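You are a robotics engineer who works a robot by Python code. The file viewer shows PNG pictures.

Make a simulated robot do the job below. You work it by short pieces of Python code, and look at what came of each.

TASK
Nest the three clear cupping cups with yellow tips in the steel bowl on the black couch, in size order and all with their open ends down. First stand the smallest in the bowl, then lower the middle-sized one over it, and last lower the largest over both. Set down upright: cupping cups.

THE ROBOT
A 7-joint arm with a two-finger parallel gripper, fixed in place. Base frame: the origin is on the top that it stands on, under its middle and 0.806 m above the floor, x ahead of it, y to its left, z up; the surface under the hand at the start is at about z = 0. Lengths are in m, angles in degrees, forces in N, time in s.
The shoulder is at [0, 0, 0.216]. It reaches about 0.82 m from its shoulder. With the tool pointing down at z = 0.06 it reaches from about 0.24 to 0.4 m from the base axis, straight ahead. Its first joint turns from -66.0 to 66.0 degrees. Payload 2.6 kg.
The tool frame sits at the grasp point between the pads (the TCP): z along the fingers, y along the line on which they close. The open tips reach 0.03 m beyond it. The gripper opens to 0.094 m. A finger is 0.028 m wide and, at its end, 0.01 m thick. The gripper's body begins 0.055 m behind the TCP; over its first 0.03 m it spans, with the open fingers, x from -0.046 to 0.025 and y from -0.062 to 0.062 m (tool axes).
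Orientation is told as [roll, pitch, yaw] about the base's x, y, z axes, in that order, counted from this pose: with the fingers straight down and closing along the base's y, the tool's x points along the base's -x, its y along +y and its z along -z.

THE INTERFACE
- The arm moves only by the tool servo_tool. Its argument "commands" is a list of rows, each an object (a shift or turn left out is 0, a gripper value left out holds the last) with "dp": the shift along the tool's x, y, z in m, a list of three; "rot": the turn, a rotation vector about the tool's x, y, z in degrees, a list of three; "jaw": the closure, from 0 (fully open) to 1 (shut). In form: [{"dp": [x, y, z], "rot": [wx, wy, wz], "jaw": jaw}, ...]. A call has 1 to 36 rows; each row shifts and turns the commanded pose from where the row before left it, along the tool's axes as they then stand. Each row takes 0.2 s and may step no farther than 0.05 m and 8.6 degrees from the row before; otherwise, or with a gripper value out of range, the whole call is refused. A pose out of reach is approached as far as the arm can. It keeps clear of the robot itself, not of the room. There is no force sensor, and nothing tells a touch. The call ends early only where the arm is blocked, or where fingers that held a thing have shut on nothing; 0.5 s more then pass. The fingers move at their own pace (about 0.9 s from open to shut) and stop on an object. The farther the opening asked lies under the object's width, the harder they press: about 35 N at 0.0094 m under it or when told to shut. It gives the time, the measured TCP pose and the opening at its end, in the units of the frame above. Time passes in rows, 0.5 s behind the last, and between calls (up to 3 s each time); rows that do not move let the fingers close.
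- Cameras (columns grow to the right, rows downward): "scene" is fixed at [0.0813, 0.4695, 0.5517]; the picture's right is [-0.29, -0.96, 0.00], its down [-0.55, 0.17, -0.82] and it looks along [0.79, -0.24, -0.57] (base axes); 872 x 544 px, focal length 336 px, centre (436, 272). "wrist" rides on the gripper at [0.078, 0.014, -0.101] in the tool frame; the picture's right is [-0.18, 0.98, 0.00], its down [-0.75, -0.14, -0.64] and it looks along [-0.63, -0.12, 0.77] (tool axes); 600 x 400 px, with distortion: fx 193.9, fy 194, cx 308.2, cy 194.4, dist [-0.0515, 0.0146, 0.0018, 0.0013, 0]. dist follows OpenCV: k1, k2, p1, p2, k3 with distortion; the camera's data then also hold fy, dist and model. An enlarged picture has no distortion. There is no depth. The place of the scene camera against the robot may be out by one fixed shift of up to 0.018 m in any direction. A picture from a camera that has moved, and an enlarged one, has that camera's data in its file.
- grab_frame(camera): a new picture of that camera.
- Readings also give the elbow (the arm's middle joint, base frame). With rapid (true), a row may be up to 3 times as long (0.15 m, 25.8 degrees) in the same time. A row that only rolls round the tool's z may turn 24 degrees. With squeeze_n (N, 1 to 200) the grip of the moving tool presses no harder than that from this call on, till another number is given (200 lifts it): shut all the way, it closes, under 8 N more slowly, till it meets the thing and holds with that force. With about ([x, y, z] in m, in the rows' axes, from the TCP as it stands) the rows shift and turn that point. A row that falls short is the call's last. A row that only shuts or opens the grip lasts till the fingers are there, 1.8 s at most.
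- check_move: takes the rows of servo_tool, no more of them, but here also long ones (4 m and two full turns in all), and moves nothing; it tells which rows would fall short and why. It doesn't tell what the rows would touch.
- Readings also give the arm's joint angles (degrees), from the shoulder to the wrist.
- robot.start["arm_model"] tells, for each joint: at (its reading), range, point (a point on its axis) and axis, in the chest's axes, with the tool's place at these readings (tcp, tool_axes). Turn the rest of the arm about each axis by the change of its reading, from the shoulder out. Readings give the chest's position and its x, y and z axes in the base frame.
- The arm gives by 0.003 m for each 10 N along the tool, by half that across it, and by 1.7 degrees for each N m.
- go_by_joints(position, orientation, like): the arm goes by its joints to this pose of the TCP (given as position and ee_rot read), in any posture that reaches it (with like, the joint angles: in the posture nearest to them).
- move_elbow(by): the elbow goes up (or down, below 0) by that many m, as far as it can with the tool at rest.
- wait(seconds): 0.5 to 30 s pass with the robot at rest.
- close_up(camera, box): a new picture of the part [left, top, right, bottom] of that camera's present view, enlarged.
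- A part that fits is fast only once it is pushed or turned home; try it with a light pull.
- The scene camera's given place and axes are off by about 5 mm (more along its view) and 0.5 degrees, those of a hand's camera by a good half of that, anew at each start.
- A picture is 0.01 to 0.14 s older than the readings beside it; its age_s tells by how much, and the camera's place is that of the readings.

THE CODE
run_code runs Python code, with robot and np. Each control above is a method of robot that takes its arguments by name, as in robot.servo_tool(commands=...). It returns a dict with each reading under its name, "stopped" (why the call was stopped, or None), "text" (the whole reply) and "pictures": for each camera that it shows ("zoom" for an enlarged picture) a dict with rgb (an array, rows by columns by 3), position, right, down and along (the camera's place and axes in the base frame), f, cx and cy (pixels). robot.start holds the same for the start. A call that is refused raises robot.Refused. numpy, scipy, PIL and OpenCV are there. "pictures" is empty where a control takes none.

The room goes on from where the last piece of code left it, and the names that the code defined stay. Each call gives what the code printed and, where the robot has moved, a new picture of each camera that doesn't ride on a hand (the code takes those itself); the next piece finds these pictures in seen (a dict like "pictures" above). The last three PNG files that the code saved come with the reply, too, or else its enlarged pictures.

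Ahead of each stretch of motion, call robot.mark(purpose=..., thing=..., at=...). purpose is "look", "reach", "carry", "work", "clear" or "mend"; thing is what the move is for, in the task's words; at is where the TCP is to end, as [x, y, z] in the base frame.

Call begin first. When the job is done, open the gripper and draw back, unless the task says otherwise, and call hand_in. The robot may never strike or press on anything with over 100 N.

Request:
begin()

```text
The code runs in /workdir/runs/start0.
time_s: 0.0
position: [0.3027, 0.172, 0.3775]
ee_rot: [0.0, 0.1, 0.0]
opening: 0.0941
joint angles: [-29.3, 2.4, 0.4, 82.9, -38.8, 116.2, -9.1]
elbow: [0.0341, 0.0182, 0.5231]
chest position: [0.0005, 0.0002, 0.2166]
chest axes: [[1.0, 0.0, 0.0], [0.0, 1.0, 0.0], [0.0, 0.0, 1.0]]
at 0 s; pictures: scene
```

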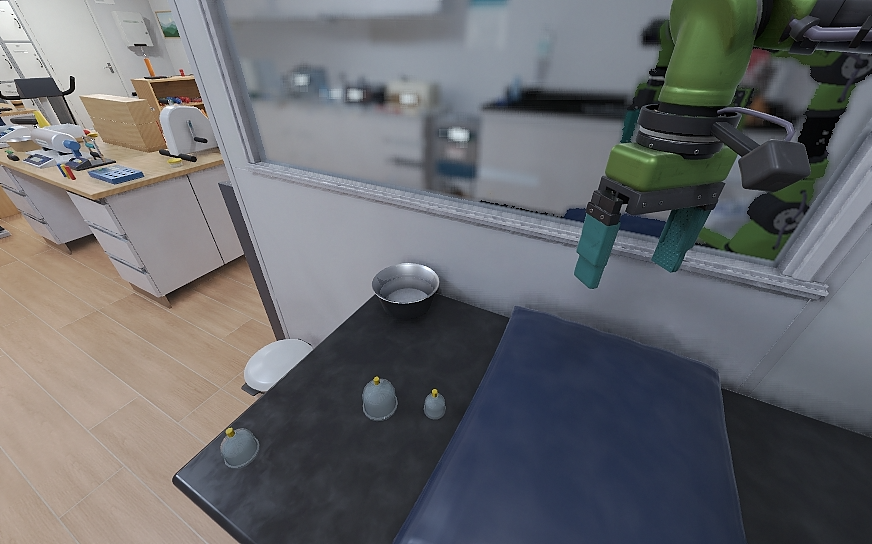

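```python
from PIL import Image
import json
print(robot.start.keys())
print(robot.start['text'])
print(robot.start['arm_model'])
for k,p in robot.start['pictures'].items():
    print(k,{a:b for a,b in p.items() if a!='rgb'})
def save(p,name,s=1):
    im=Image.fromarray(np.asarray(p['rgb']).astype(np.uint8))
    if s!=1: im=im.resize((int(im.width*s),int(im.height*s)),Image.LANCZOS)
    im.save(name)
r=robot.grab_frame(camera='wrist'); w0=r['pictures']['wrist']; print({a:b for a,b in w0.items() if a!='rgb'})
save(w0,'w0.png',2)
r=robot.close_up(camera='scene',box=[345,355,465,435]); z1=r['pictures']['zoom']; print({a:b for a,b in z1.items() if a!='rgb'}, z1['rgb'].shape); save(z1,'z1.png')
r=robot.close_up(camera='scene',box=[185,408,305,488]); z2=r['pictures']['zoom']; print({a:b for a,b in z2.items() if a!='rgb'}); save(z2,'z2.png')
```

```text
dict_keys(['stopped', 'text', 'time_s', 'position', 'ee_rot', 'opening', 'joint angles', 'elbow', 'chest position', 'chest axes', 'pictures', 'arm_model'])
time_s: 0.0
position: [0.3027, 0.172, 0.3775]
ee_rot: [0.0, 0.1, 0.0]
opening: 0.0941
joint angles: [-29.3, 2.4, 0.4, 82.9, -38.8, 116.2, -9.1]
elbow: [0.0341, 0.0182, 0.5231]
chest position: [0.0005, 0.0002, 0.2166]
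chest axes: [[1.0, 0.0, 0.0], [0.0, 1.0, 0.0], [0.0, 0.0, 1.0]]
{'at': [-29.34, 2.44, 0.38, 82.91, -38.8, 116.21, -9.07], 'range': [[-64.0, 64.0], [-84.0, 118.0], [-147.0, 147.0], [2.0, 147.0], [-164.0, 164.0], [-164.0, 164.0], [-172.0, 172.0]], 'point': [[0.0, 0.0, -0.116], [0.0, 0.0, 0.0], [0.0034, 0.0019, 0.0929], [0.0356, 0.0202, 0.3085], [0.1195, 0.0681, 0.3443], [0.302, 0.1723, 0.3614], [0.302, 0.1723, 0.2964]], 'axis': [[0.0, 0.0, -1.0], [-0.49, 0.8717, 0.0], [0.0371, 0.0208, 0.9991], [-0.4958, 0.8685, 0.0003], [0.8656, 0.4941, 0.081], [0.1365, 0.8552, -0.5001], [0.0, 0.0001, -1.0]], 'slides': [False, False, False, False, False, False, False], 'tcp': [0.302, 0.1723, 0.1614], 'tool_axes': [[-1.0, 0.0, 0.0], [0.0, 1.0, 0.0001], [0.0, 0.0001, -1.0]]}
scene {'position': array([0.0813, 0.4695, 0.5517]), 'right': array([-0.2884, -0.9575,  0.    ]), 'down': array([-0.5476,  0.165 , -0.8203]), 'along': array([ 0.7855, -0.2366, -0.5719]), 'f': 336.1, 'cx': 436.0, 'cy': 272.0, 'age_s': 0.018}
wrist {'position': array([0.2245, 0.1861, 0.4788]), 'right': array([ 1.844e-01,  9.829e-01, -8.000e-04]), 'down': array([ 0.7529, -0.1407,  0.643 ]), 'along': array([ 0.6318, -0.1191, -0.7659]), 'f': 193.9, 'cx': 308.2, 'cy': 194.4, 'fy': 194.0, 'dist': array([-0.0515,  0.0146,  0.0018,  0.0013,  0.    ]), 'model': 'radial', 'age_s': 0.046}
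{'position': array([0.2245, 0.1861, 0.4788]), 'right': array([ 1.844e-01,  9.829e-01, -8.000e-04]), 'down': array([ 0.7529, -0.1407,  0.643 ]), 'along': array([ 0.6318, -0.1191, -0.7659]), 'f': 193.9, 'cx': 308.2, 'cy': 194.4, 'fy': 194.0, 'dist': array([-0.0515,  0.0146,  0.0018,  0.0013,  0.    ]), 'model': 'radial', 'age_s': 0.046}
{'position': array([0.0813, 0.4695, 0.5517]), 'right': array([-0.2884, -0.9575,  0.    ]), 'down': array([-0.5476,  0.165 , -0.8203]), 'along': array([ 0.7855, -0.2366, -0.5719]), 'f': 2285.2, 'cx': 646.8, 'cy': -564.4, 'age_s': 0.018} (544, 872, 3)
{'position': array([0.0813, 0.4695, 0.5517]), 'right': array([-0.2884, -0.9575,  0.    ]), 'down': array([-0.5476,  0.165 , -0.8203]), 'along': array([ 0.7855, -0.2366, -0.5719]), 'f': 2285.2, 'cx': 1734.8, 'cy': -924.8, 'age_s': 0.018}
at 0 s; pictures: w0.png, z1.png, z2.png
```

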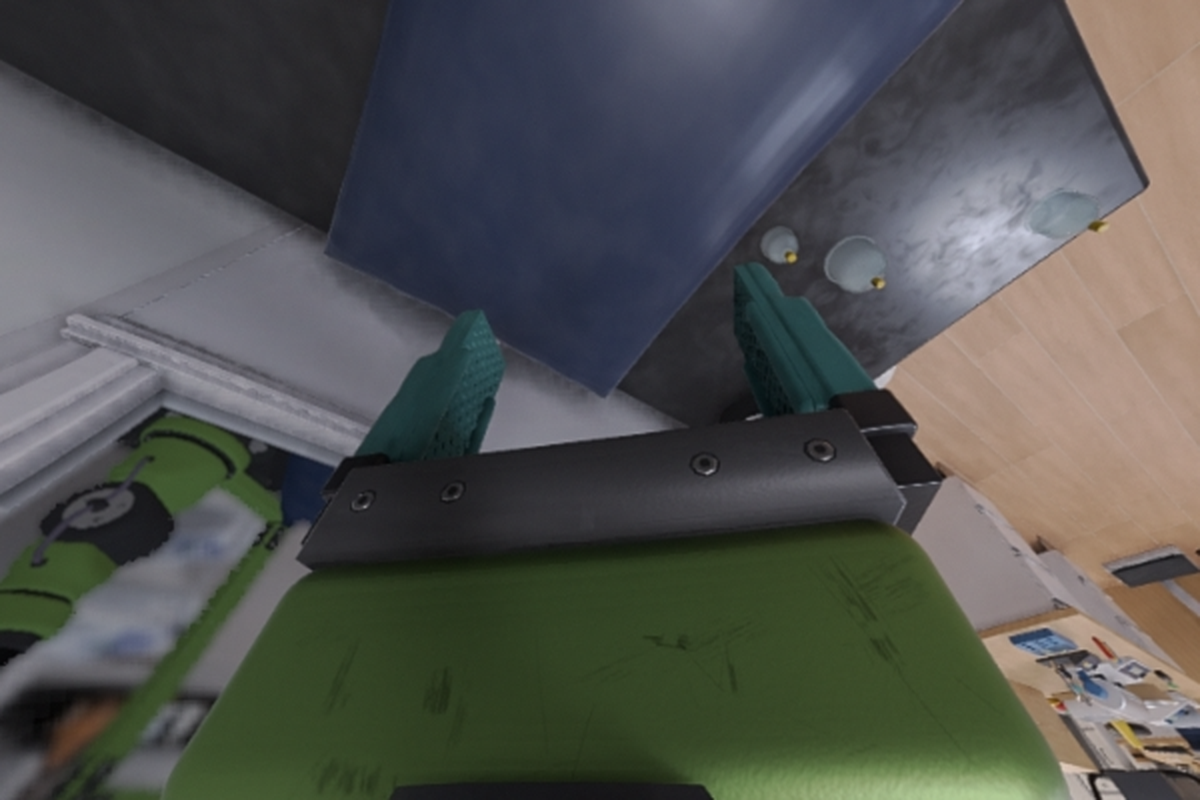

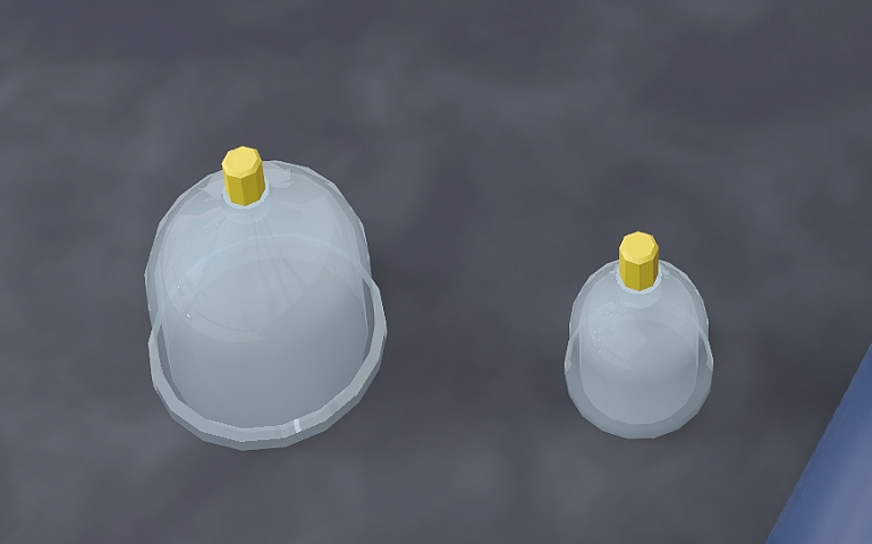

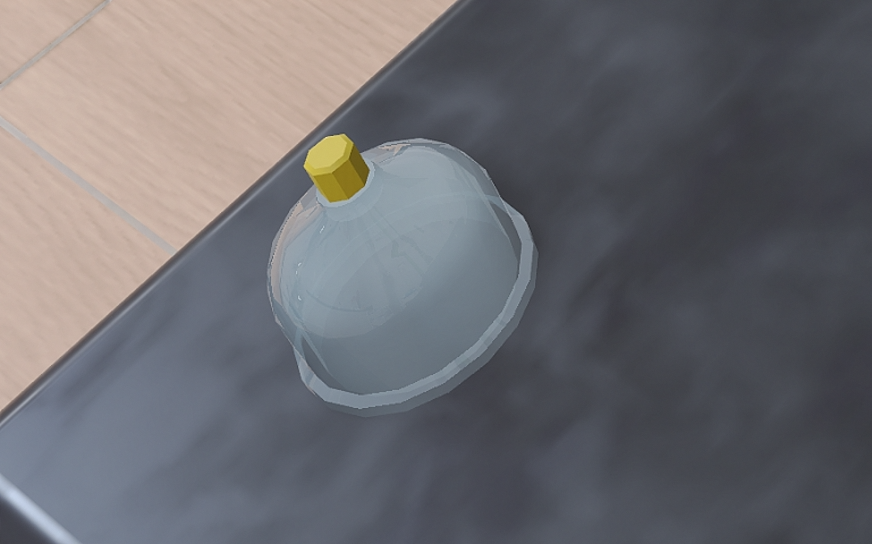

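```python
def zoom(cam,box,name=None):
    r=robot.close_up(camera=cam,box=box); z=r['pictures']['zoom']
    print({a:b for a,b in z.items() if a!='rgb'}, z['rgb'].shape)
    if name: save(z,name)
    return z
z3=zoom('scene',[345,250,465,330],'z3.png')
z4=zoom('wrist',[365,98,465,165],'z4.png')
z5=zoom('wrist',[485,73,585,140],'z5.png')
```

```text
{'position': array([0.0813, 0.4695, 0.5517]), 'right': array([-0.2884, -0.9575,  0.    ]), 'down': array([-0.5476,  0.165 , -0.8203]), 'along': array([ 0.7855, -0.2366, -0.5719]), 'f': 2285.2, 'cx': 646.8, 'cy': 149.6, 'age_s': 0.018} (544, 872, 3)
{'position': array([0.2245, 0.1861, 0.4788]), 'right': array([ 1.844e-01,  9.829e-01, -8.000e-04]), 'down': array([ 0.7529, -0.1407,  0.643 ]), 'along': array([ 0.6318, -0.1191, -0.7659]), 'f': 1085.6, 'cx': -314.5, 'cy': 561.3, 'age_s': 0.046} (396, 600, 3)
{'position': array([0.2245, 0.1861, 0.4788]), 'right': array([ 1.844e-01,  9.829e-01, -8.000e-04]), 'down': array([ 0.7529, -0.1407,  0.643 ]), 'along': array([ 0.6318, -0.1191, -0.7659]), 'f': 1081.6, 'cx': -1011.6, 'cy': 711.8, 'age_s': 0.046} (396, 600, 3)
at 0 s; pictures: z3.png, z4.png, z5.png
```

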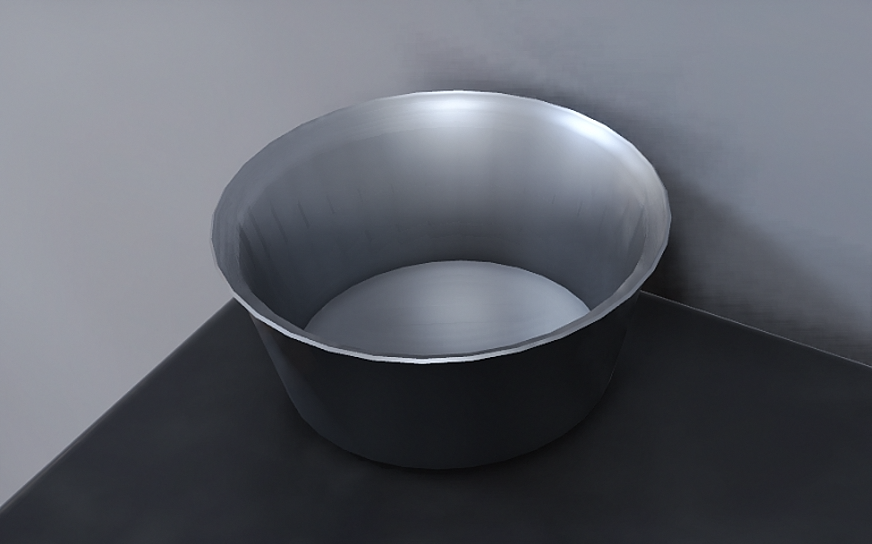

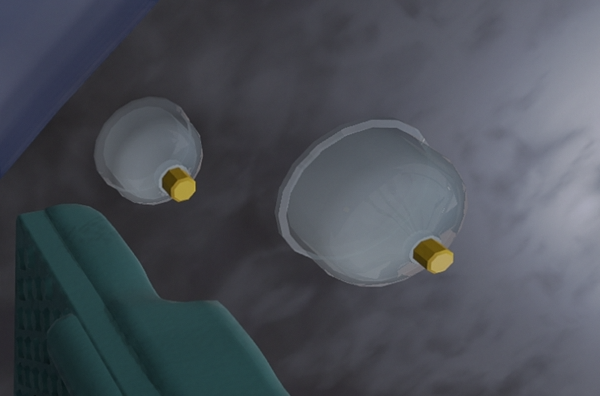

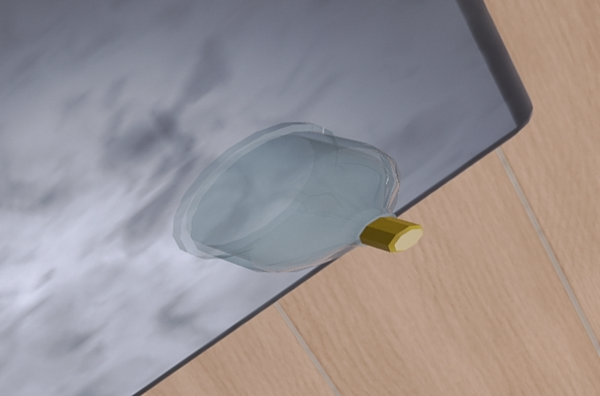

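```python
import cv2
from scipy.optimize import least_squares
def ray(p,u,v):
    if 'dist' in p:
        K=np.array([[p['f'],0,p['cx']],[0,p['fy'],p['cy']],[0,0,1]])
        x,y=cv2.undistortPoints(np.array([[[u,v]]],float),K,np.array(p['dist']))[0,0]
    else:
        x=(u-p['cx'])/p['f']; y=(v-p['cy'])/p['f']
    d=np.array(p['along'])+x*np.array(p['right'])+y*np.array(p['down'])
    return np.array(p['position']),d/np.linalg.norm(d)
def proj(p,X):
    X=np.atleast_2d(X)-np.array(p['position'])
    z=X@p['along']; x=X@p['right']/z; y=X@p['down']/z
    if 'dist' in p:
        k1,k2,p1,p2,k3=p['dist']; r2=x*x+y*y; c=1+k1*r2+k2*r2*r2
        x,y=x*c+2*p1*x*y+p2*(r2+2*x*x), y*c+p1*(r2+2*y*y)+2*p2*x*y
    return np.c_[x*p['f']+p['cx'],y*p.get('fy',p['f'])+p['cy']]
def tri(obs):
    A=np.zeros((3,3));b=np.zeros(3);rs=[]
    for p,u,v in obs:
        o,d=ray(p,u,v);M=np.eye(3)-np.outer(d,d);A+=M;b+=M@o;rs.append((o,M))
    X=np.linalg.solve(A,b)
    return X,[np.linalg.norm(M@(X-o)) for o,M in rs]
def onz(p,u,v,z):
    o,d=ray(p,u,v);return o+d*(z-o[2])/d[2]
np.set_printoptions(precision=4,suppress=True)
print('small',tri([(z1,638.5,247),(z4,183,189)]))
print('large',tri([(z1,242,161),(z4,440,261)]))
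print('mid',tri([(z2,329,153),(z5,408,238)]))
def circ(p,pts,z):
    P=np.array([onz(p,u,v,z)[:2] for u,v in pts])
    f=lambda x:np.linalg.norm(P-x[:2],axis=1)-x[2]
    s=least_squares(f,[*P.mean(0),0.03]);return s.x,np.abs(s.fun).max()
for z in (-0.02,0,0.02):
    print(z)
    print(' S',circ(z1,[(565,370),(570,400),(590,425),(638,439),(680,428),(705,403),(713,370)],z), circ(z4,[(95,150),(108,118),(130,101),(155,97),(180,106),(104,180),(130,200)],z))
    print(' L',circ(z1,[(150,370),(172,415),(203,439),(245,450),(290,447),(333,428),(367,393),(385,355)],z), circ(z4,[(277,210),(284,178),(308,148),(340,127),(375,119),(404,122),(282,235)],z))
    print(' M',circ(z2,[(305,388),(328,408),(365,417),(410,410),(458,387),(500,350),(527,310),(537,270)],z),circ(z5,[(173,225),(182,195),(210,162),(247,136),(283,123),(310,122)],z))
bowl_rim=[(211,240),(222,192),(270,140),(350,104),(450,90),(540,100),(620,137),(662,180),(671,220),(655,268),(600,320),(520,351),(425,363),(340,353),(270,324),(228,285)]
for z in (0.04,0.05,0.06,0.07,0.08): print(z,circ(z3,bowl_rim,z))
bowl_bot=[(303,420),(335,445),(385,463),(440,470),(500,463),(550,445),(590,415)]
for z in (-0.02,0,0.02): print(z,circ(z3,bowl_bot,z))
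bowl_in=[(307,325),(340,293),(400,268),(460,261),(520,269),(560,286),(590,308)]
for z in (-0.02,0,0.02): print(z,circ(z3,bowl_in,z))
```

```text
small (array([0.4387, 0.3623, 0.0251]), [np.float64(0.0033787394850740295), np.float64(0.0033787394850739575)])
large (array([0.4765, 0.4602, 0.0518]), [np.float64(0.0023022957352542145), np.float64(0.0023022957352540835)])
mid (array([0.4502, 0.6951, 0.0471]), [np.float64(0.001620062011587222), np.float64(0.0016200620115871746)])
-0.02
 S (array([0.4356, 0.3652, 0.0205]), np.float64(0.0002883213471943022)) (array([0.4331, 0.3584, 0.0225]), np.float64(0.0018925332597193624))
 L (array([0.4741, 0.4609, 0.0329]), np.float64(0.00040439777018162065)) (array([0.4705, 0.4543, 0.0325]), np.float64(0.0005854504596445459))
 M (array([0.4522, 0.6969, 0.0268]), np.float64(0.0002846977699497433)) (array([0.4484, 0.6925, 0.0265]), np.float64(0.0003785785856208444))
0
 S (array([0.4232, 0.3688, 0.0198]), np.float64(0.0002782348900011687)) (array([0.4247, 0.3515, 0.0216]), np.float64(0.0018166498161979044))
 L (array([0.4604, 0.4612, 0.0317]), np.float64(0.0003902505685612692)) (array([0.4606, 0.4436, 0.0312]), np.float64(0.0005619761033988091))
 M (array([0.4392, 0.6889, 0.0259]), np.float64(0.00027473807789372626)) (array([0.4394, 0.6722, 0.0255]), np.float64(0.00036339901205570055))
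0.02
 S (array([0.4109, 0.3725, 0.0191]), np.float64(0.00026814843280772646)) (array([0.4164, 0.3446, 0.0207]), np.float64(0.0017407663727827469))
 L (array([0.4466, 0.4615, 0.0306]), np.float64(0.0003761033667885917)) (array([0.4508, 0.4328, 0.0299]), np.float64(0.0005385017471690456))
 M (array([0.4262, 0.6809, 0.0249]), np.float64(0.0002647783858995313)) (array([0.4304, 0.6519, 0.0244]), np.float64(0.00034821943848592496))
0.04 (array([0.765 , 0.3441, 0.0859]), np.float64(0.0014694303522413132))
0.05 (array([0.7517, 0.3466, 0.0842]), np.float64(0.001440713714873476))
0.06 (array([0.7383, 0.349 , 0.0825]), np.float64(0.0014119970774802704))
0.07 (array([0.7249, 0.3515, 0.0808]), np.float64(0.0013832804399028648))
0.08 (array([0.7116, 0.3539, 0.0791]), np.float64(0.0013545638024672207))
-0.02 (array([0.7551, 0.3455, 0.0648]), np.float64(0.0004447062804128349))
0 (array([0.7315, 0.3499, 0.0625]), np.float64(0.00042914894997183456))
0.02 (array([0.7079, 0.3542, 0.0603]), np.float64(0.00041359161973573977))
-0.02 (array([0.7535, 0.3467, 0.0614]), np.float64(0.00045796288686495573))
0 (array([0.73  , 0.351 , 0.0593]), np.float64(0.0004419417961240846))
0.02 (array([0.7065, 0.3553, 0.0571]), np.float64(0.0004259207057092859))
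at 0 s; pictures: none, as the robot has not moved
```

```python
g1=zoom('scene',[550,180,740,298],'g1.png')
g2=zoom('scene',[560,90,830,258],'g2.png')
g3=zoom('wrist',[170,100,470,300],'g3.png')
```

```text
{'position': array([0.0813, 0.4695, 0.5517]), 'right': array([-0.2884, -0.9575,  0.    ]), 'down': array([-0.5476,  0.165 , -0.8203]), 'along': array([ 0.7855, -0.2366, -0.5719]), 'f': 1542.3, 'cx': -523.2, 'cy': 423.5, 'age_s': 0.018} (544, 872, 3)
{'position': array([0.0813, 0.4695, 0.5517]), 'right': array([-0.2884, -0.9575,  0.    ]), 'down': array([-0.5476,  0.165 , -0.8203]), 'along': array([ 0.7855, -0.2366, -0.5719]), 'f': 1085.3, 'cx': -400.5, 'cy': 588.5, 'age_s': 0.018} (544, 872, 3)
{'position': array([0.2245, 0.1861, 0.4788]), 'right': array([ 0.1844,  0.9829, -0.0008]), 'down': array([ 0.7529, -0.1407,  0.643 ]), 'along': array([ 0.6318, -0.1191, -0.7659]), 'f': 370.5, 'cx': 276.8, 'cy': 187.7, 'age_s': 0.046} (396, 600, 3)
at 0 s; pictures: g1.png, g2.png, g3.png
```

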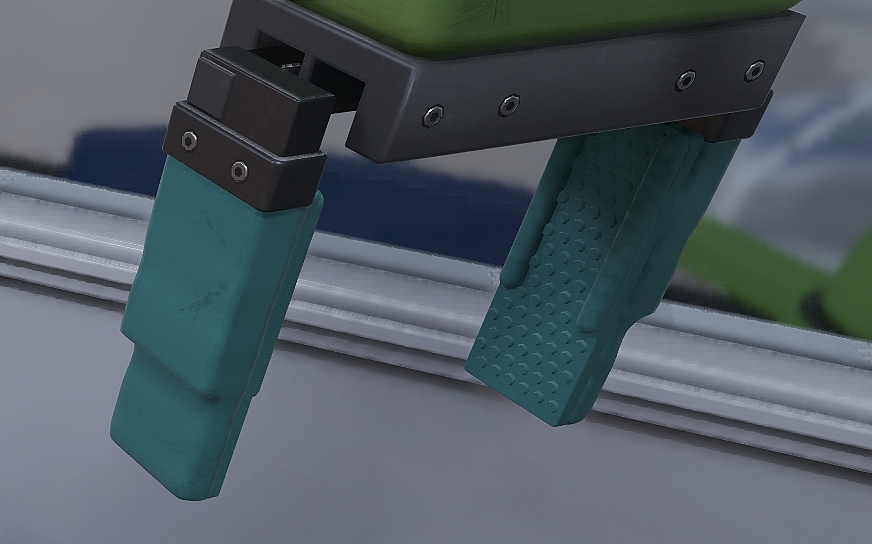

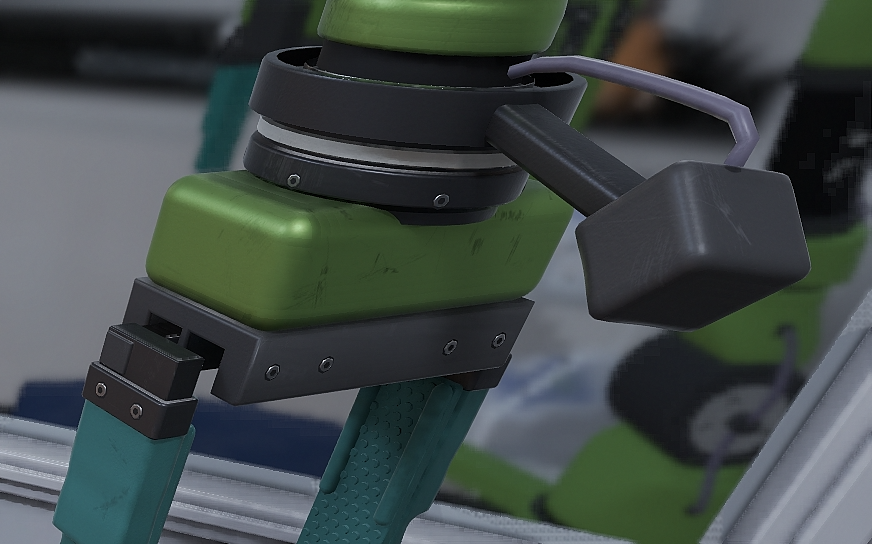

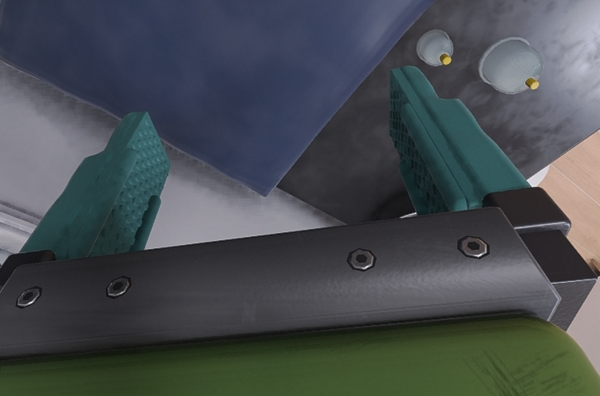

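```python
from scipy.spatial.transform import Rotation as Rot
R0=np.diag([-1.,1,-1])
def Rof(ee): return Rot.from_euler('xyz',ee,degrees=True).as_matrix()@R0
def eeof(R): return Rot.from_matrix(R@R0.T).as_euler('xyz',degrees=True)
P0=np.array(robot.start['position']); Rs=Rof(robot.start['ee_rot'])
def corr_scene(p,x):
    q=dict(p); Q=Rot.from_rotvec(x[3:6]).as_matrix()
    q['position']=np.array(p['position'])+x[:3]
    for k in('right','down','along'): q[k]=Q@p[k]
    return q
def corr_wrist(p,x):
    q=dict(p); C=np.c_[p['right'],p['down'],p['along']]; C2=C@Rot.from_rotvec(x[3:6]).as_matrix()
    q['position']=np.array(p['position'])+C@x[:3]
    q['right'],q['down'],q['along']=C2.T
    return q
rimS=[(z1,[(565,370),(570,400),(590,425),(638,439),(680,428),(705,403),(713,370)]),(z4,[(95,150),(108,118),(130,101),(155,97),(180,106)])]
rimL=[(z1,[(150,370),(172,415),(203,439),(245,450),(290,447),(333,428),(367,393),(385,355)]),(z4,[(277,210),(284,178),(308,148),(340,127),(375,119),(404,122),(282,235)])]
rimM=[(z2,[(305,388),(328,408),(365,417),(410,410),(458,387),(500,350),(527,310),(537,270)]),(z5,[(173,225),(182,195),(210,162),(247,136),(283,123),(310,122)])]
tips=[[(z1,638.5,247),(z4,183,189)],[(z2,329,153),(z5,408,238)],[(z1,242,161),(z4,440,261)]]
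def isscene(p): return abs(p['position'][2]-0.5517)<1e-4
def res(x):
    xs,xw=x[:6],x[6:12]; zc=x[12]; cups=x[13:25].reshape(3,4); sx,sz,s1,s2,fw,fz,fy=x[25:32]
    C=lambda p: corr_scene(p,xs) if isscene(p) else corr_wrist(p,xw)
    r=[*(xs[:3]/0.012),*(xs[3:]/np.radians(0.4)),*(xw[:3]/0.002),*(xw[3:]/np.radians(0.25)),(fw-0.0135)/0.001,(fz-0.03)/0.0007,(fy-0.0475)/0.0007]
    def pt(p,X,u,v,s=1.5): r.extend((proj(C(p),X)[0]-[u,v])/s)
    T=lambda v:P0+Rs@np.array(v)
    for X,a,b in [((-fw,-fy,fz),(465,368),(170,165)),((fw,-fy,fz),(555,427),(147,112)),((fw,fy,fz),(218,496),(391,69)),((-fw,fy,fz),None,(390,133))]:
        if a: pt(g1,T(X),*a,3)
        pt(g3,T(X),*b,1.5)
    for y,a,b in [(s2,(433,117),(473,247)),(s1,(510,104),(361,260)),(-s1,(686,80),(118,287)),(-s2,(755,70),(29,296))]:
        pt(g1,T((sx,y,sz)),*a);pt(g3,T((sx,y,sz)),*b)
    for c,tp,rm in zip(cups,tips,(rimS,rimM,rimL)):
        for p,u,v in tp: pt(p,[c[0],c[1],zc+c[2]],u,v,1)
        for p,pts in rm:
            for u,v in pts: r.append((np.linalg.norm(onz(C(p),u,v,zc)[:2]-c[:2])-c[3])/0.0005)
    return np.array(r)
x0=np.r_[np.zeros(13),0.42,0.35,0.05,0.02,0.44,0.67,0.07,0.026,0.46,0.44,0.08,0.03,0.02,-0.06,0.025,0.045,0.0135,0.03,0.047]
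s=least_squares(res,x0); cov=np.linalg.inv(s.jac.T@s.jac); sd=np.sqrt(np.diag(cov))
print(s.cost*2,len(s.fun))
print('scene',s.x[:3],np.degrees(s.x[3:6]),sd[:3]);print('wrist',s.x[6:9],np.degrees(s.x[9:12]));print('zc',s.x[12],sd[12]);print(s.x[13:25].reshape(3,4),'\n',sd[13:25].reshape(3,4));print(s.x[25:])
XS,XW,ZC=s.x[:6],s.x[6:12],s.x[12]
b=corr_scene(z3,XS)
for z in (0.06,0.065,0.07): print(z,circ(b,bowl_rim,ZC+z))
print(circ(b,bowl_bot,ZC)); 
for z in (0,0.002,0.004): print(circ(b,bowl_in,ZC+z))
```

```text
38.78901199644926 98
scene [-0.0059 -0.0123  0.0005] [-0.3748 -0.6265 -0.2111] [0.0026 0.0031 0.0023]
wrist [0.0033 0.0033 0.0013] [ 0.1542  0.0337 -0.1918]
zc 0.00409457149351124 0.004627788616807464
[[0.4232 0.3515 0.0525 0.0198]
 [0.4388 0.671  0.0644 0.0255]
 [0.4604 0.4443 0.0751 0.0312]] 
 [[0.0019 0.0021 0.001  0.0003]
 [0.0024 0.0057 0.0008 0.0005]
 [0.0023 0.0031 0.0011 0.0004]]
[ 0.0243 -0.0629  0.0215  0.0392  0.0135  0.0301  0.0477]
0.06 (array([0.7434, 0.3299, 0.0839]), np.float64(0.001435112856132792))
0.065 (array([0.7366, 0.3312, 0.0831]), np.float64(0.001420412215893549))
0.07 (array([0.7297, 0.3325, 0.0822]), np.float64(0.001405711575394486))
(array([0.7351, 0.331 , 0.0625]), np.float64(0.00041831425877587175))
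(array([0.736 , 0.3313, 0.0594]), np.float64(0.0004360689647652585))
(array([0.7336, 0.3317, 0.0592]), np.float64(0.00043447779841678663))
(array([0.7312, 0.3322, 0.0589]), np.float64(0.00043288663200041766))
at 0 s; pictures: none, as the robot has not moved
```

```python
p1=zoom('scene',[470,280,750,455],'p1.png')
p2=zoom('wrist',[140,60,350,200],'p2.png')
p3=zoom('scene',[370,370,650,544],'p3.png')
sc=corr_scene(robot.start['pictures']['scene'],XS); wc=corr_wrist(w0,XW)
print(tri([(sc,516,307),(wc,607/2,396/2)]),tri([(sc,718,372),(wc,326/2,252/2)]))
for u,v in [(175,480),(245,544),(375,296),(507,316),(722,389),(872,436),(395,544),(460,420),(745,544)]: print((u,v),onz(sc,u,v,ZC))
```

```text
{'position': array([0.0813, 0.4695, 0.5517]), 'right': array([-0.2884, -0.9575,  0.    ]), 'down': array([-0.5476,  0.165 , -0.8203]), 'along': array([ 0.7855, -0.2366, -0.5719]), 'f': 1044.6, 'cx': -104.9, 'cy': -24.9, 'age_s': 0.018} (544, 872, 3)
{'position': array([0.2245, 0.1861, 0.4788]), 'right': array([ 0.1844,  0.9829, -0.0008]), 'down': array([ 0.7529, -0.1407,  0.643 ]), 'along': array([ 0.6318, -0.1191, -0.7659]), 'f': 521.1, 'cx': 480.3, 'cy': 380.6, 'age_s': 0.046} (396, 600, 3)
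{'position': array([0.0813, 0.4695, 0.5517]), 'right': array([-0.2884, -0.9575,  0.    ]), 'down': array([-0.5476,  0.165 , -0.8203]), 'along': array([ 0.7855, -0.2366, -0.5719]), 'f': 1046.6, 'cx': 205.5, 'cy': -303.1, 'age_s': 0.018} (544, 872, 3)
(array([0.589 , 0.107 , 0.0531]), [np.float64(0.0004200909942047315), np.float64(0.00042009099420446905)]) (array([ 0.3216, -0.1776,  0.0393]), [np.float64(0.0006797658055825186), np.float64(0.0006797658055825765)])
(175, 480) [0.4241 0.7626 0.0041]
(245, 544) [0.3071 0.6488 0.0041]
(375, 296) [0.7858 0.406  0.0041]
(507, 316) [0.6148 0.1099 0.0041]
(722, 389) [ 0.3051 -0.1904  0.0041]
(872, 436) [ 0.1606 -0.3438  0.0041]
(395, 544) [0.2494 0.4591 0.0041]
(460, 420) [0.391  0.3149 0.0041]
(745, 544) [0.1142 0.0147 0.0041]
at 0 s; pictures: p1.png, p2.png, p3.png
```

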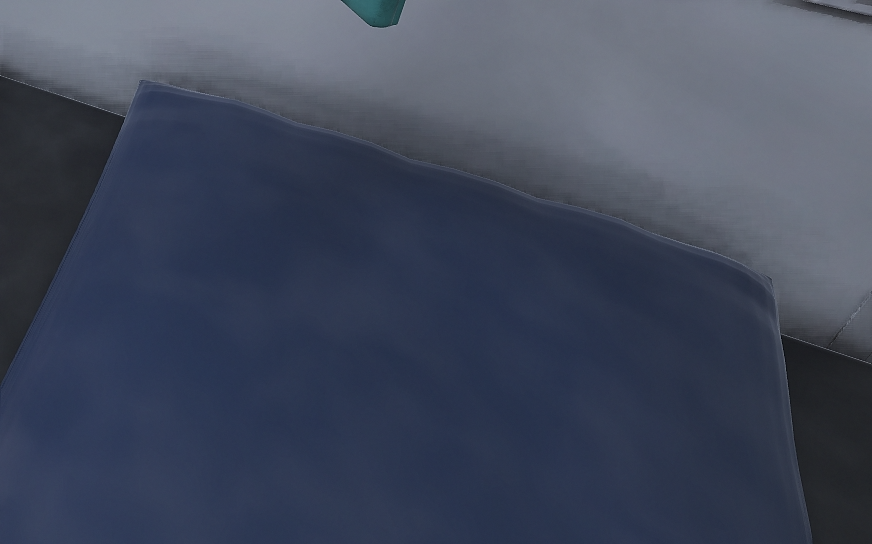

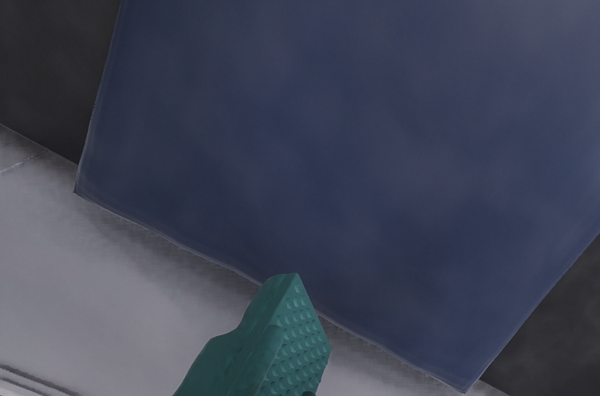

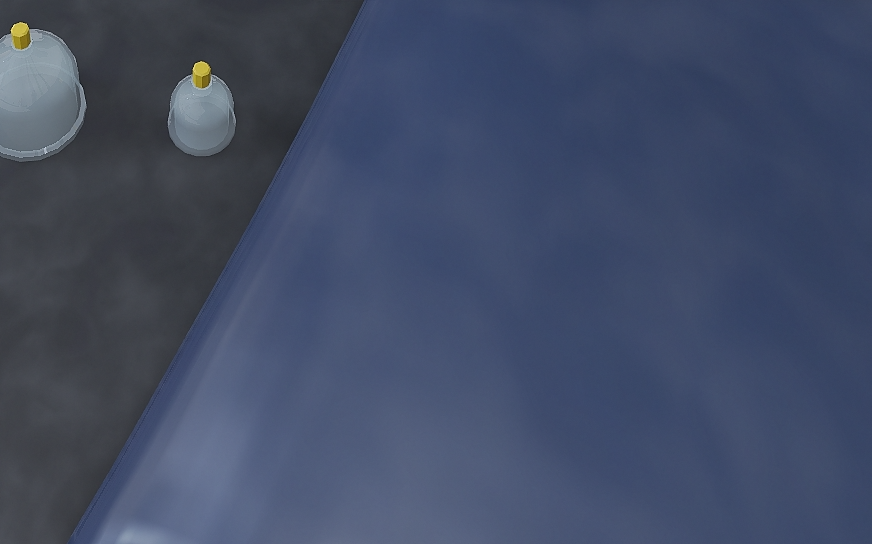

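```python
AM=robot.start['arm_model']; CH=np.array([0,0,0.216])
Q0=np.array(AM['at']); RNG=np.array(AM['range'])
def fk(q,full=False):
    R=np.eye(3);t=np.zeros(3);pts=[];axs=[]
    for i in range(7):
        a=np.array(AM['axis'][i]);a=a/np.linalg.norm(a);p=np.array(AM['point'][i])
        pts.append(R@p+t+CH);axs.append(R@a)
        Ri=Rot.from_rotvec(a*np.radians(q[i]-Q0[i])).as_matrix()
        t=R@(p-Ri@p)+t;R=R@Ri
    P=R@np.array(AM['tcp'])+t+CH;Rt=R@np.array(AM['tool_axes']).T
    return (P,Rt,np.array(pts),np.array(axs)) if full else (P,Rt)
def Rtool(az,th):
    a,t=np.radians([az,th]);h=np.array([np.cos(a),np.sin(a),0]);u=np.array([0,0,1.])
    z=h*np.cos(t)-u*np.sin(t);x=h*np.sin(t)+u*np.cos(t)
    return np.c_[x,np.cross(z,x),z]
def ik(P,R,q0,w=1e-4):
    lo=RNG[:,0].copy();hi=RNG[:,1].copy();lo[6]=-220;hi[6]=220
    def f(q):
        p,r=fk(q);return np.r_[(p-P)*10,Rot.from_matrix(r@R.T).as_rotvec(),w*q[2]]
    s=least_squares(f,np.clip(q0,lo+1e-3,hi-1e-3),bounds=(lo,hi));return s.x,np.linalg.norm(s.fun[:3])/10
CORNER=np.array([-0.014,0,0.03])
print('sill',tri([(sc,828,290),(wc,34,161)]))
B=np.array([0.735,0.331]);ub=B/np.linalg.norm(B)
for d in (0.012,0.018):
  for az in (14,10,6):
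    for th in (30,33,36):
        R=Rtool(az,th);G=np.r_[B-d*ub,0.047];P=G-R@CORNER
        q,e=ik(P,R,[-27,80,0,35,-30,45,-165]);print(d,az,th,q.round(1),round(e,4),round(np.linalg.norm(P-0.2*R[:,2]-CH),4))
for nm,G,azs in (('M',[0.4388,0.671,0.057],(46,42,38)),('L',[0.4604,0.4443,0.068],(20,10,0,-10)),('S',[0.4232,0.3515,0.045],(-25,-35,-45))):
  for az in azs:
    for th in (30,33):
        R=Rtool(az,th);P=np.array(G)-R@CORNER
        q,e=ik(P,R,[-55,70,0,50,-50,55,-150]);print(nm,az,th,q.round(1),round(e,4),round(np.linalg.norm(P-0.2*R[:,2]-CH),4))
```

```text
sill (array([ 0.285 , -0.2129,  0.2526]), [np.float64(0.0006641748663433878), np.float64(0.0006641748663434197)])
0.012 14 30 [ -27.5   76.2   -0.    35.6  -57.2   16.9 -125.4] 0.0 0.6074
0.012 14 33 [ -27.3   78.1   -0.    29.8  -41.4   22.3 -144. ] 0.0 0.6135
0.012 14 36 [ -27.2   82.1    0.    19.9  -32.1   31.  -158.2] 0.0 0.6203
0.012 10 30 [ -28.7   77.8   -0.    32.2  -61.5   22.7 -121.9] 0.0 0.6111
0.012 10 33 [ -28.5   80.3   -0.    25.4  -47.8   27.9 -138.6] 0.0 0.617
0.012 10 36 [ -28.3   87.    -0.2   10.3  -37.1   38.1 -155.3] 0.0005 0.6237
0.012 6 30 [ -29.9   80.5   -0.    26.9  -62.9   29.1 -122.2] 0.0 0.6159
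0.012 6 33 [ -29.6   84.9   -0.    16.1  -50.1   35.8 -139.1] 0.0 0.6217
0.012 6 36 [ -29.3   87.3   -1.5   10.3  -41.9   39.3 -148. ] 0.0022 0.6281
0.018 14 30 [ -27.5   73.9   -0.    40.2  -64.7   15.5 -116.9] 0.0 0.6014
0.018 14 33 [ -27.4   75.3   -0.    35.4  -46.3   19.7 -137.5] 0.0 0.6075
0.018 14 36 [ -27.2   77.7   -0.    28.9  -35.2   26.3 -152.2] 0.0 0.6143
0.018 10 30 [ -28.7   75.3   -0.    37.4  -67.8   21.2 -114.5] 0.0 0.6051
0.018 10 33 [ -28.5   76.9   -0.    32.3  -52.7   25.  -131.7] 0.0 0.6111
0.018 10 36 [ -28.3   79.8   -0.    24.5  -41.9   31.5 -146.2] 0.0 0.6177
0.018 6 30 [ -29.9   77.3   -0.    33.3  -68.5   27.2 -114.9] 0.0 0.61
0.018 6 33 [ -29.7   79.4   -0.    27.2  -56.    31.2 -129.8] 0.0 0.6157
0.018 6 36 [ -29.4   84.9   -0.    14.4  -45.1   39.6 -146. ] 0.0 0.6221
M 46 30 [ -60.2   78.9    0.    28.2  -47.9   21.1 -137.1] 0.0 0.6149
M 46 33 [ -60.    83.1    0.    17.9  -35.7   29.6 -154. ] 0.0 0.6211
M 42 30 [ -61.4   81.5    0.    22.9  -52.6   27.4 -133.9] 0.0 0.6187
M 42 33 [ -61.1   87.    -0.3   10.3  -40.8   35.4 -150.3] 0.001 0.6248
M 38 30 [ -62.5   87.9   -0.2   10.3  -52.3   36.3 -137.9] 0.0005 0.6237
M 38 33 [ -62.    87.3   -0.5   10.3  -47.    36.9 -142.8] 0.0029 0.6296
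L 20 30 [ -53.5   46.6   -0.    91.9 -123.    36.5  -53.9] 0.0 0.4712
L 20 33 [ -53.1   46.2   -0.    90.3 -114.8   33.   -60.4] 0.0 0.4767
L 10 30 [ -56.6   49.6   -0.    85.6 -108.3   45.7  -65.8] 0.0 0.4928
L 10 33 [ -56.    49.2   -0.    84.2 -101.6   43.1  -71.2] 0.0 0.4972
L 0 30 [-58.9  53.7  -0.   77.1 -98.5  56.4 -75.2] 0.0 0.5194
L 0 33 [-58.2  53.2  -0.   76.  -93.1  54.4 -79.3] 0.0 0.5227
L -10 30 [-60.4  59.1  -0.   66.2 -92.4  68.4 -83.5] 0.0 0.5497
L -10 33 [-59.7  58.4  -0.   65.4 -88.   66.9 -86.5] 0.0 0.5517
S -25 30 [-60.1  53.5  -0.   83.  -93.2  77.4 -70.7] 0.0 0.5012
S -25 33 [-59.3  52.4  -0.   83.  -89.8  74.8 -72.2] 0.0 0.5011
S -35 30 [-60.1  58.8  -0.   71.9 -89.6  88.7 -77.7] 0.0 0.5346
S -35 33 [-59.3  57.5  -0.   72.4 -86.3  86.2 -78.5] 0.0 0.5333
S -45 30 [-59.5  65.   -0.   58.8 -89.  101.7 -85.5] 0.0 0.5675
S -45 33 [-58.8  63.5  -0.   59.8 -85.6  99.  -85.3] 0.0 0.5651
at 0 s; pictures: none, as the robot has not moved
```

```python
from scipy.spatial.transform import Slerp
ST={'P':P0.copy(),'R':Rs.copy(),'q':Q0.copy(),'jaw':0.0,'Pc':P0.copy(),'Rc':Rs.copy()}
def jawfor(w): return float(np.clip(1-w/0.094,0,1))
def rows_from(poses,jaws=None,P=None,R=None):
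    P=ST['P'] if P is None else P;R=ST['R'] if R is None else R;rows=[]
    for i,(p,r) in enumerate(poses):
        row={'dp':(R.T@(p-P)).tolist(),'rot':Rot.from_matrix(R.T@r).as_rotvec(degrees=True).tolist()}
        if jaws is not None: row['jaw']=float(jaws[i])
        rows.append(row);P,R=p,r
    return rows
def stats(rows): return len(rows),round(max(np.linalg.norm(r['dp']) for r in rows),4),round(max(np.linalg.norm(r['rot']) for r in rows),2)
def upd(r):
    ST['P']=np.array(r['position']);ST['R']=Rof(r['ee_rot']);ST['q']=np.array(r['joint angles']);ST['open']=r['opening']
    z=ST['R'][:,2]
    print('stopped',r['stopped'],'t',r['time_s'],'P',ST['P'],'corner',ST['P']+ST['R']@CORNER,'az/th/roll',np.degrees([np.arctan2(z[1],z[0]),-np.arcsin(z[2]),np.arcsin(ST['R'][2,1])]).round(2),'open',r['opening'],'q',ST['q'],'elbow',r['elbow'])
def run(rows,**k):
    r=robot.servo_tool(commands=rows,**k);upd(r);return r
def ease(n,a=0.25):
    t=(np.arange(n)+0.5)/n;v=np.minimum(1,np.minimum(t,1-t)/a);return np.cumsum(v)/v.sum()
def simq(poses,q=None,every=1):
    q=ST['q'] if q is None else q
    for i,(p,r) in enumerate(poses):
        q,e=ik(p,r,q)
        if i%every==0 or i==len(poses)-1: print(i,p,q.round(0),round(e,4))
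    return q
RS_=Rtool(-35,33)
tipS=np.array([0.4232,0.3515,0.0555])
hS=np.array([np.cos(np.radians(-35)),np.sin(np.radians(-35)),0])
Ppre=tipS-0.02*hS+np.array([0,0,0.03])-RS_@CORNER
qpre,e=ik(Ppre,RS_,[-59,50,0,72,-86,86,-78]);print(qpre,e)
n=22;ss=ease(n,0.2)
poses=[fk(Q0+(qpre-Q0)*s) for s in ss]
poses=[(p,Rot.from_matrix(r).as_matrix()) for p,r in poses]
rows=rows_from(poses,np.minimum(1,np.arange(1,n+1)/12)*jawfor(0.036));print(stats(rows))
for p,r in poses[::2]: print(p,r[:,2],'wall dist tip',((0.52-((p+0.03*r[:,2])@[1,-1,0]))/1.414).round(3))
print(robot.check_move(commands=rows)['text'])
```

```text
[-61.4711  53.2729   0.      72.0616 -86.0382  90.9401 -83.5168] 3.4022411658275215e-12
(22, np.float64(0.0224), np.float64(9.11))
[0.3034 0.1729 0.3758] [ 0.0012 -0.0071 -1.    ] wall dist tip 0.275
[0.3139 0.1782 0.3629] [ 0.0122 -0.0641 -0.9979] wall dist tip 0.27
[0.3333 0.1904 0.3373] [ 0.044  -0.1733 -0.9839] wall dist tip 0.262
[0.3525 0.2065 0.3087] [ 0.0953 -0.2855 -0.9536] wall dist tip 0.256
[0.3689 0.2255 0.2801] [ 0.1629 -0.3827 -0.9094] wall dist tip 0.255
[0.3823 0.2475 0.2512] [ 0.2452 -0.4601 -0.8533] wall dist tip 0.257
[0.3921 0.2723 0.2219] [ 0.3391 -0.5135 -0.7883] wall dist tip 0.265
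[0.398  0.2997 0.1917] [ 0.4407 -0.5395 -0.7175] wall dist tip 0.277
[0.3993 0.3292 0.1604] [ 0.5453 -0.5361 -0.6444] wall dist tip 0.295
[0.3962 0.3569 0.131 ] [ 0.6371 -0.5077 -0.5799] wall dist tip 0.316
[0.3929 0.3712 0.1155] [ 0.6816 -0.4844 -0.5485] wall dist tip 0.328
every row is in reach
at 0 s; pictures: scene
```

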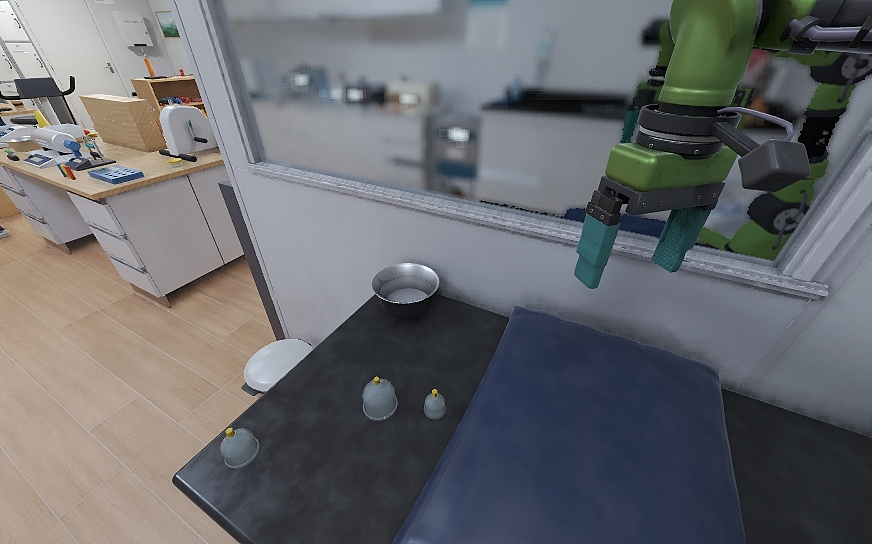

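```python
n=24;ss=ease(n,0.18)
poses=[fk(Q0+(qpre-Q0)*s) for s in ss]
poses=[(p,Rot.from_matrix(r).as_matrix()) for p,r in poses]
rows=rows_from(poses,np.minimum(1,np.arange(1,n+1)/10)*jawfor(0.036));print(stats(rows))
robot.mark(purpose='reach',thing='smallest cupping cup',at=(tipS-[0,0,0.01]-RS_@CORNER).tolist())
r=run(rows);print('target',Ppre)
A1=dict(P=ST['P'].copy(),R=ST['R'].copy(),open=ST['open'])
w1=robot.grab_frame(camera='wrist')['pictures']['wrist'];save(w1,'w1.png',2)
```

```text
(24, np.float64(0.0201), np.float64(8.17))
stopped None t 5.2 P [0.3932 0.3726 0.1133] corner [0.4075 0.3626 0.0852] az/th/roll [-35.12  33.2   -0.22] open 0.0363 q [-54.   53.9  12.7  72.1 -97.7  98.  -83.5] elbow [0.1502, 0.2199, 0.377]
target [0.3925 0.373  0.1136]
at 5 s; pictures: scene, w1.png
```

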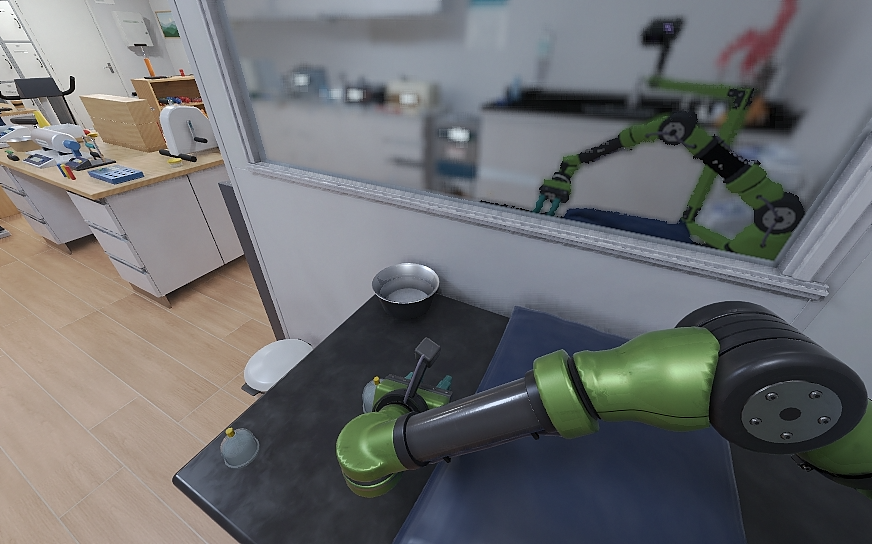

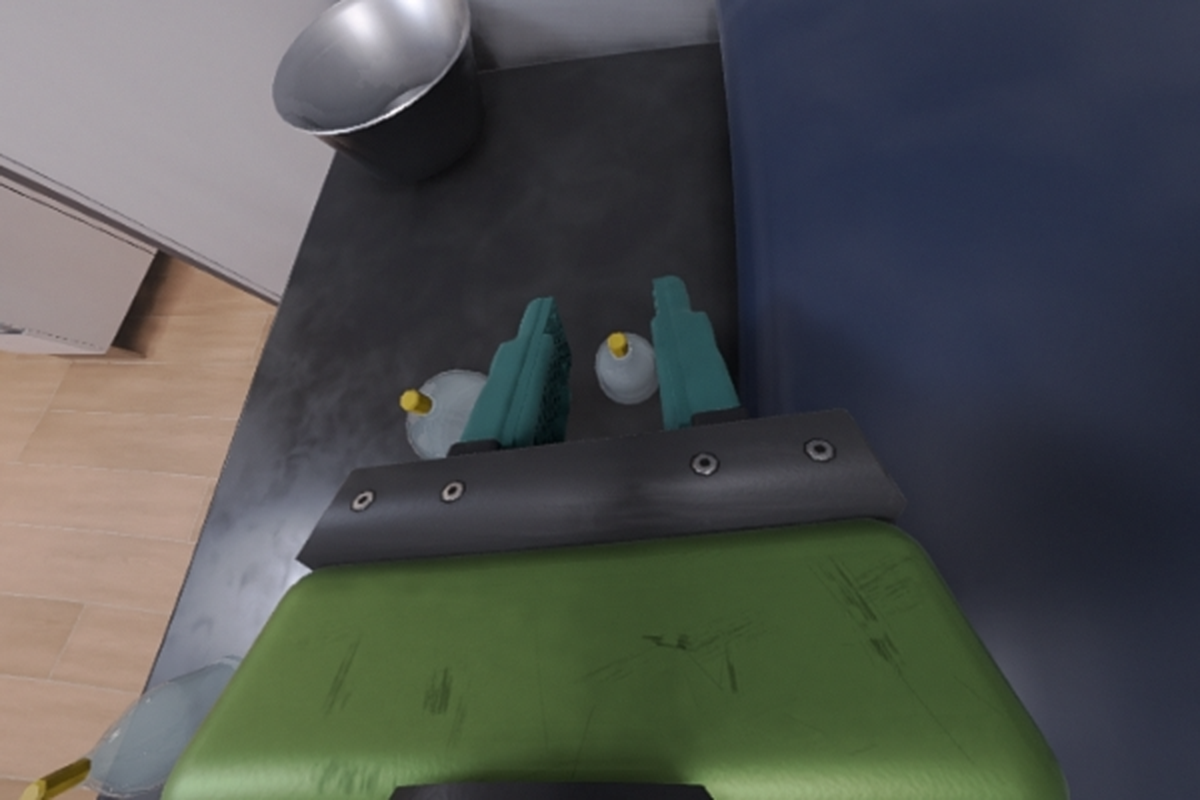

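```python
a1=zoom('wrist',[250,128,370,208]);save(a1,'a1.png',2)
a2=zoom('wrist',[175,172,275,239]);save(a2,'a2.png',2)
a3=zoom('wrist',[115,0,265,100]);save(a3,'a3.png',2)
a4=zoom('scene',[355,330,475,410])
a5=zoom('wrist',[0,310,135,400])
```

```text
{'position': array([0.3485, 0.3851, 0.2341]), 'right': array([-0.6488, -0.7444, -0.1578]), 'down': array([-0.6933,  0.6638, -0.2804]), 'along': array([ 0.3135, -0.0725, -0.9469]), 'f': 948.6, 'cx': 291.4, 'cy': 328.8, 'age_s': 0.018} (396, 600, 3)
{'position': array([0.3485, 0.3851, 0.2341]), 'right': array([-0.6488, -0.7444, -0.1578]), 'down': array([-0.6933,  0.6638, -0.2804]), 'along': array([ 0.3135, -0.0725, -0.9469]), 'f': 1118.5, 'cx': 790.4, 'cy': 133.1, 'age_s': 0.018} (396, 600, 3)
{'position': array([0.3485, 0.3851, 0.2341]), 'right': array([-0.6488, -0.7444, -0.1578]), 'down': array([-0.6933,  0.6638, -0.2804]), 'along': array([ 0.3135, -0.0725, -0.9469]), 'f': 703.3, 'cx': 749.7, 'cy': 744.0, 'age_s': 0.018} (396, 600, 3)
{'position': array([0.0813, 0.4695, 0.5517]), 'right': array([-0.2884, -0.9575,  0.    ]), 'down': array([-0.5476,  0.1649, -0.8203]), 'along': array([ 0.7855, -0.2366, -0.5719]), 'f': 2285.2, 'cx': 578.8, 'cy': -394.4, 'age_s': 0.023} (544, 872, 3)
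{'position': array([0.3485, 0.3851, 0.2341]), 'right': array([-0.6488, -0.7444, -0.1578]), 'down': array([-0.6933,  0.6638, -0.2804]), 'along': array([ 0.3135, -0.0725, -0.9469]), 'f': 795.4, 'cx': 1320.7, 'cy': -481.4, 'age_s': 0.018} (396, 600, 3)
at 5 s; pictures: a1.png, a2.png, a3.png
```

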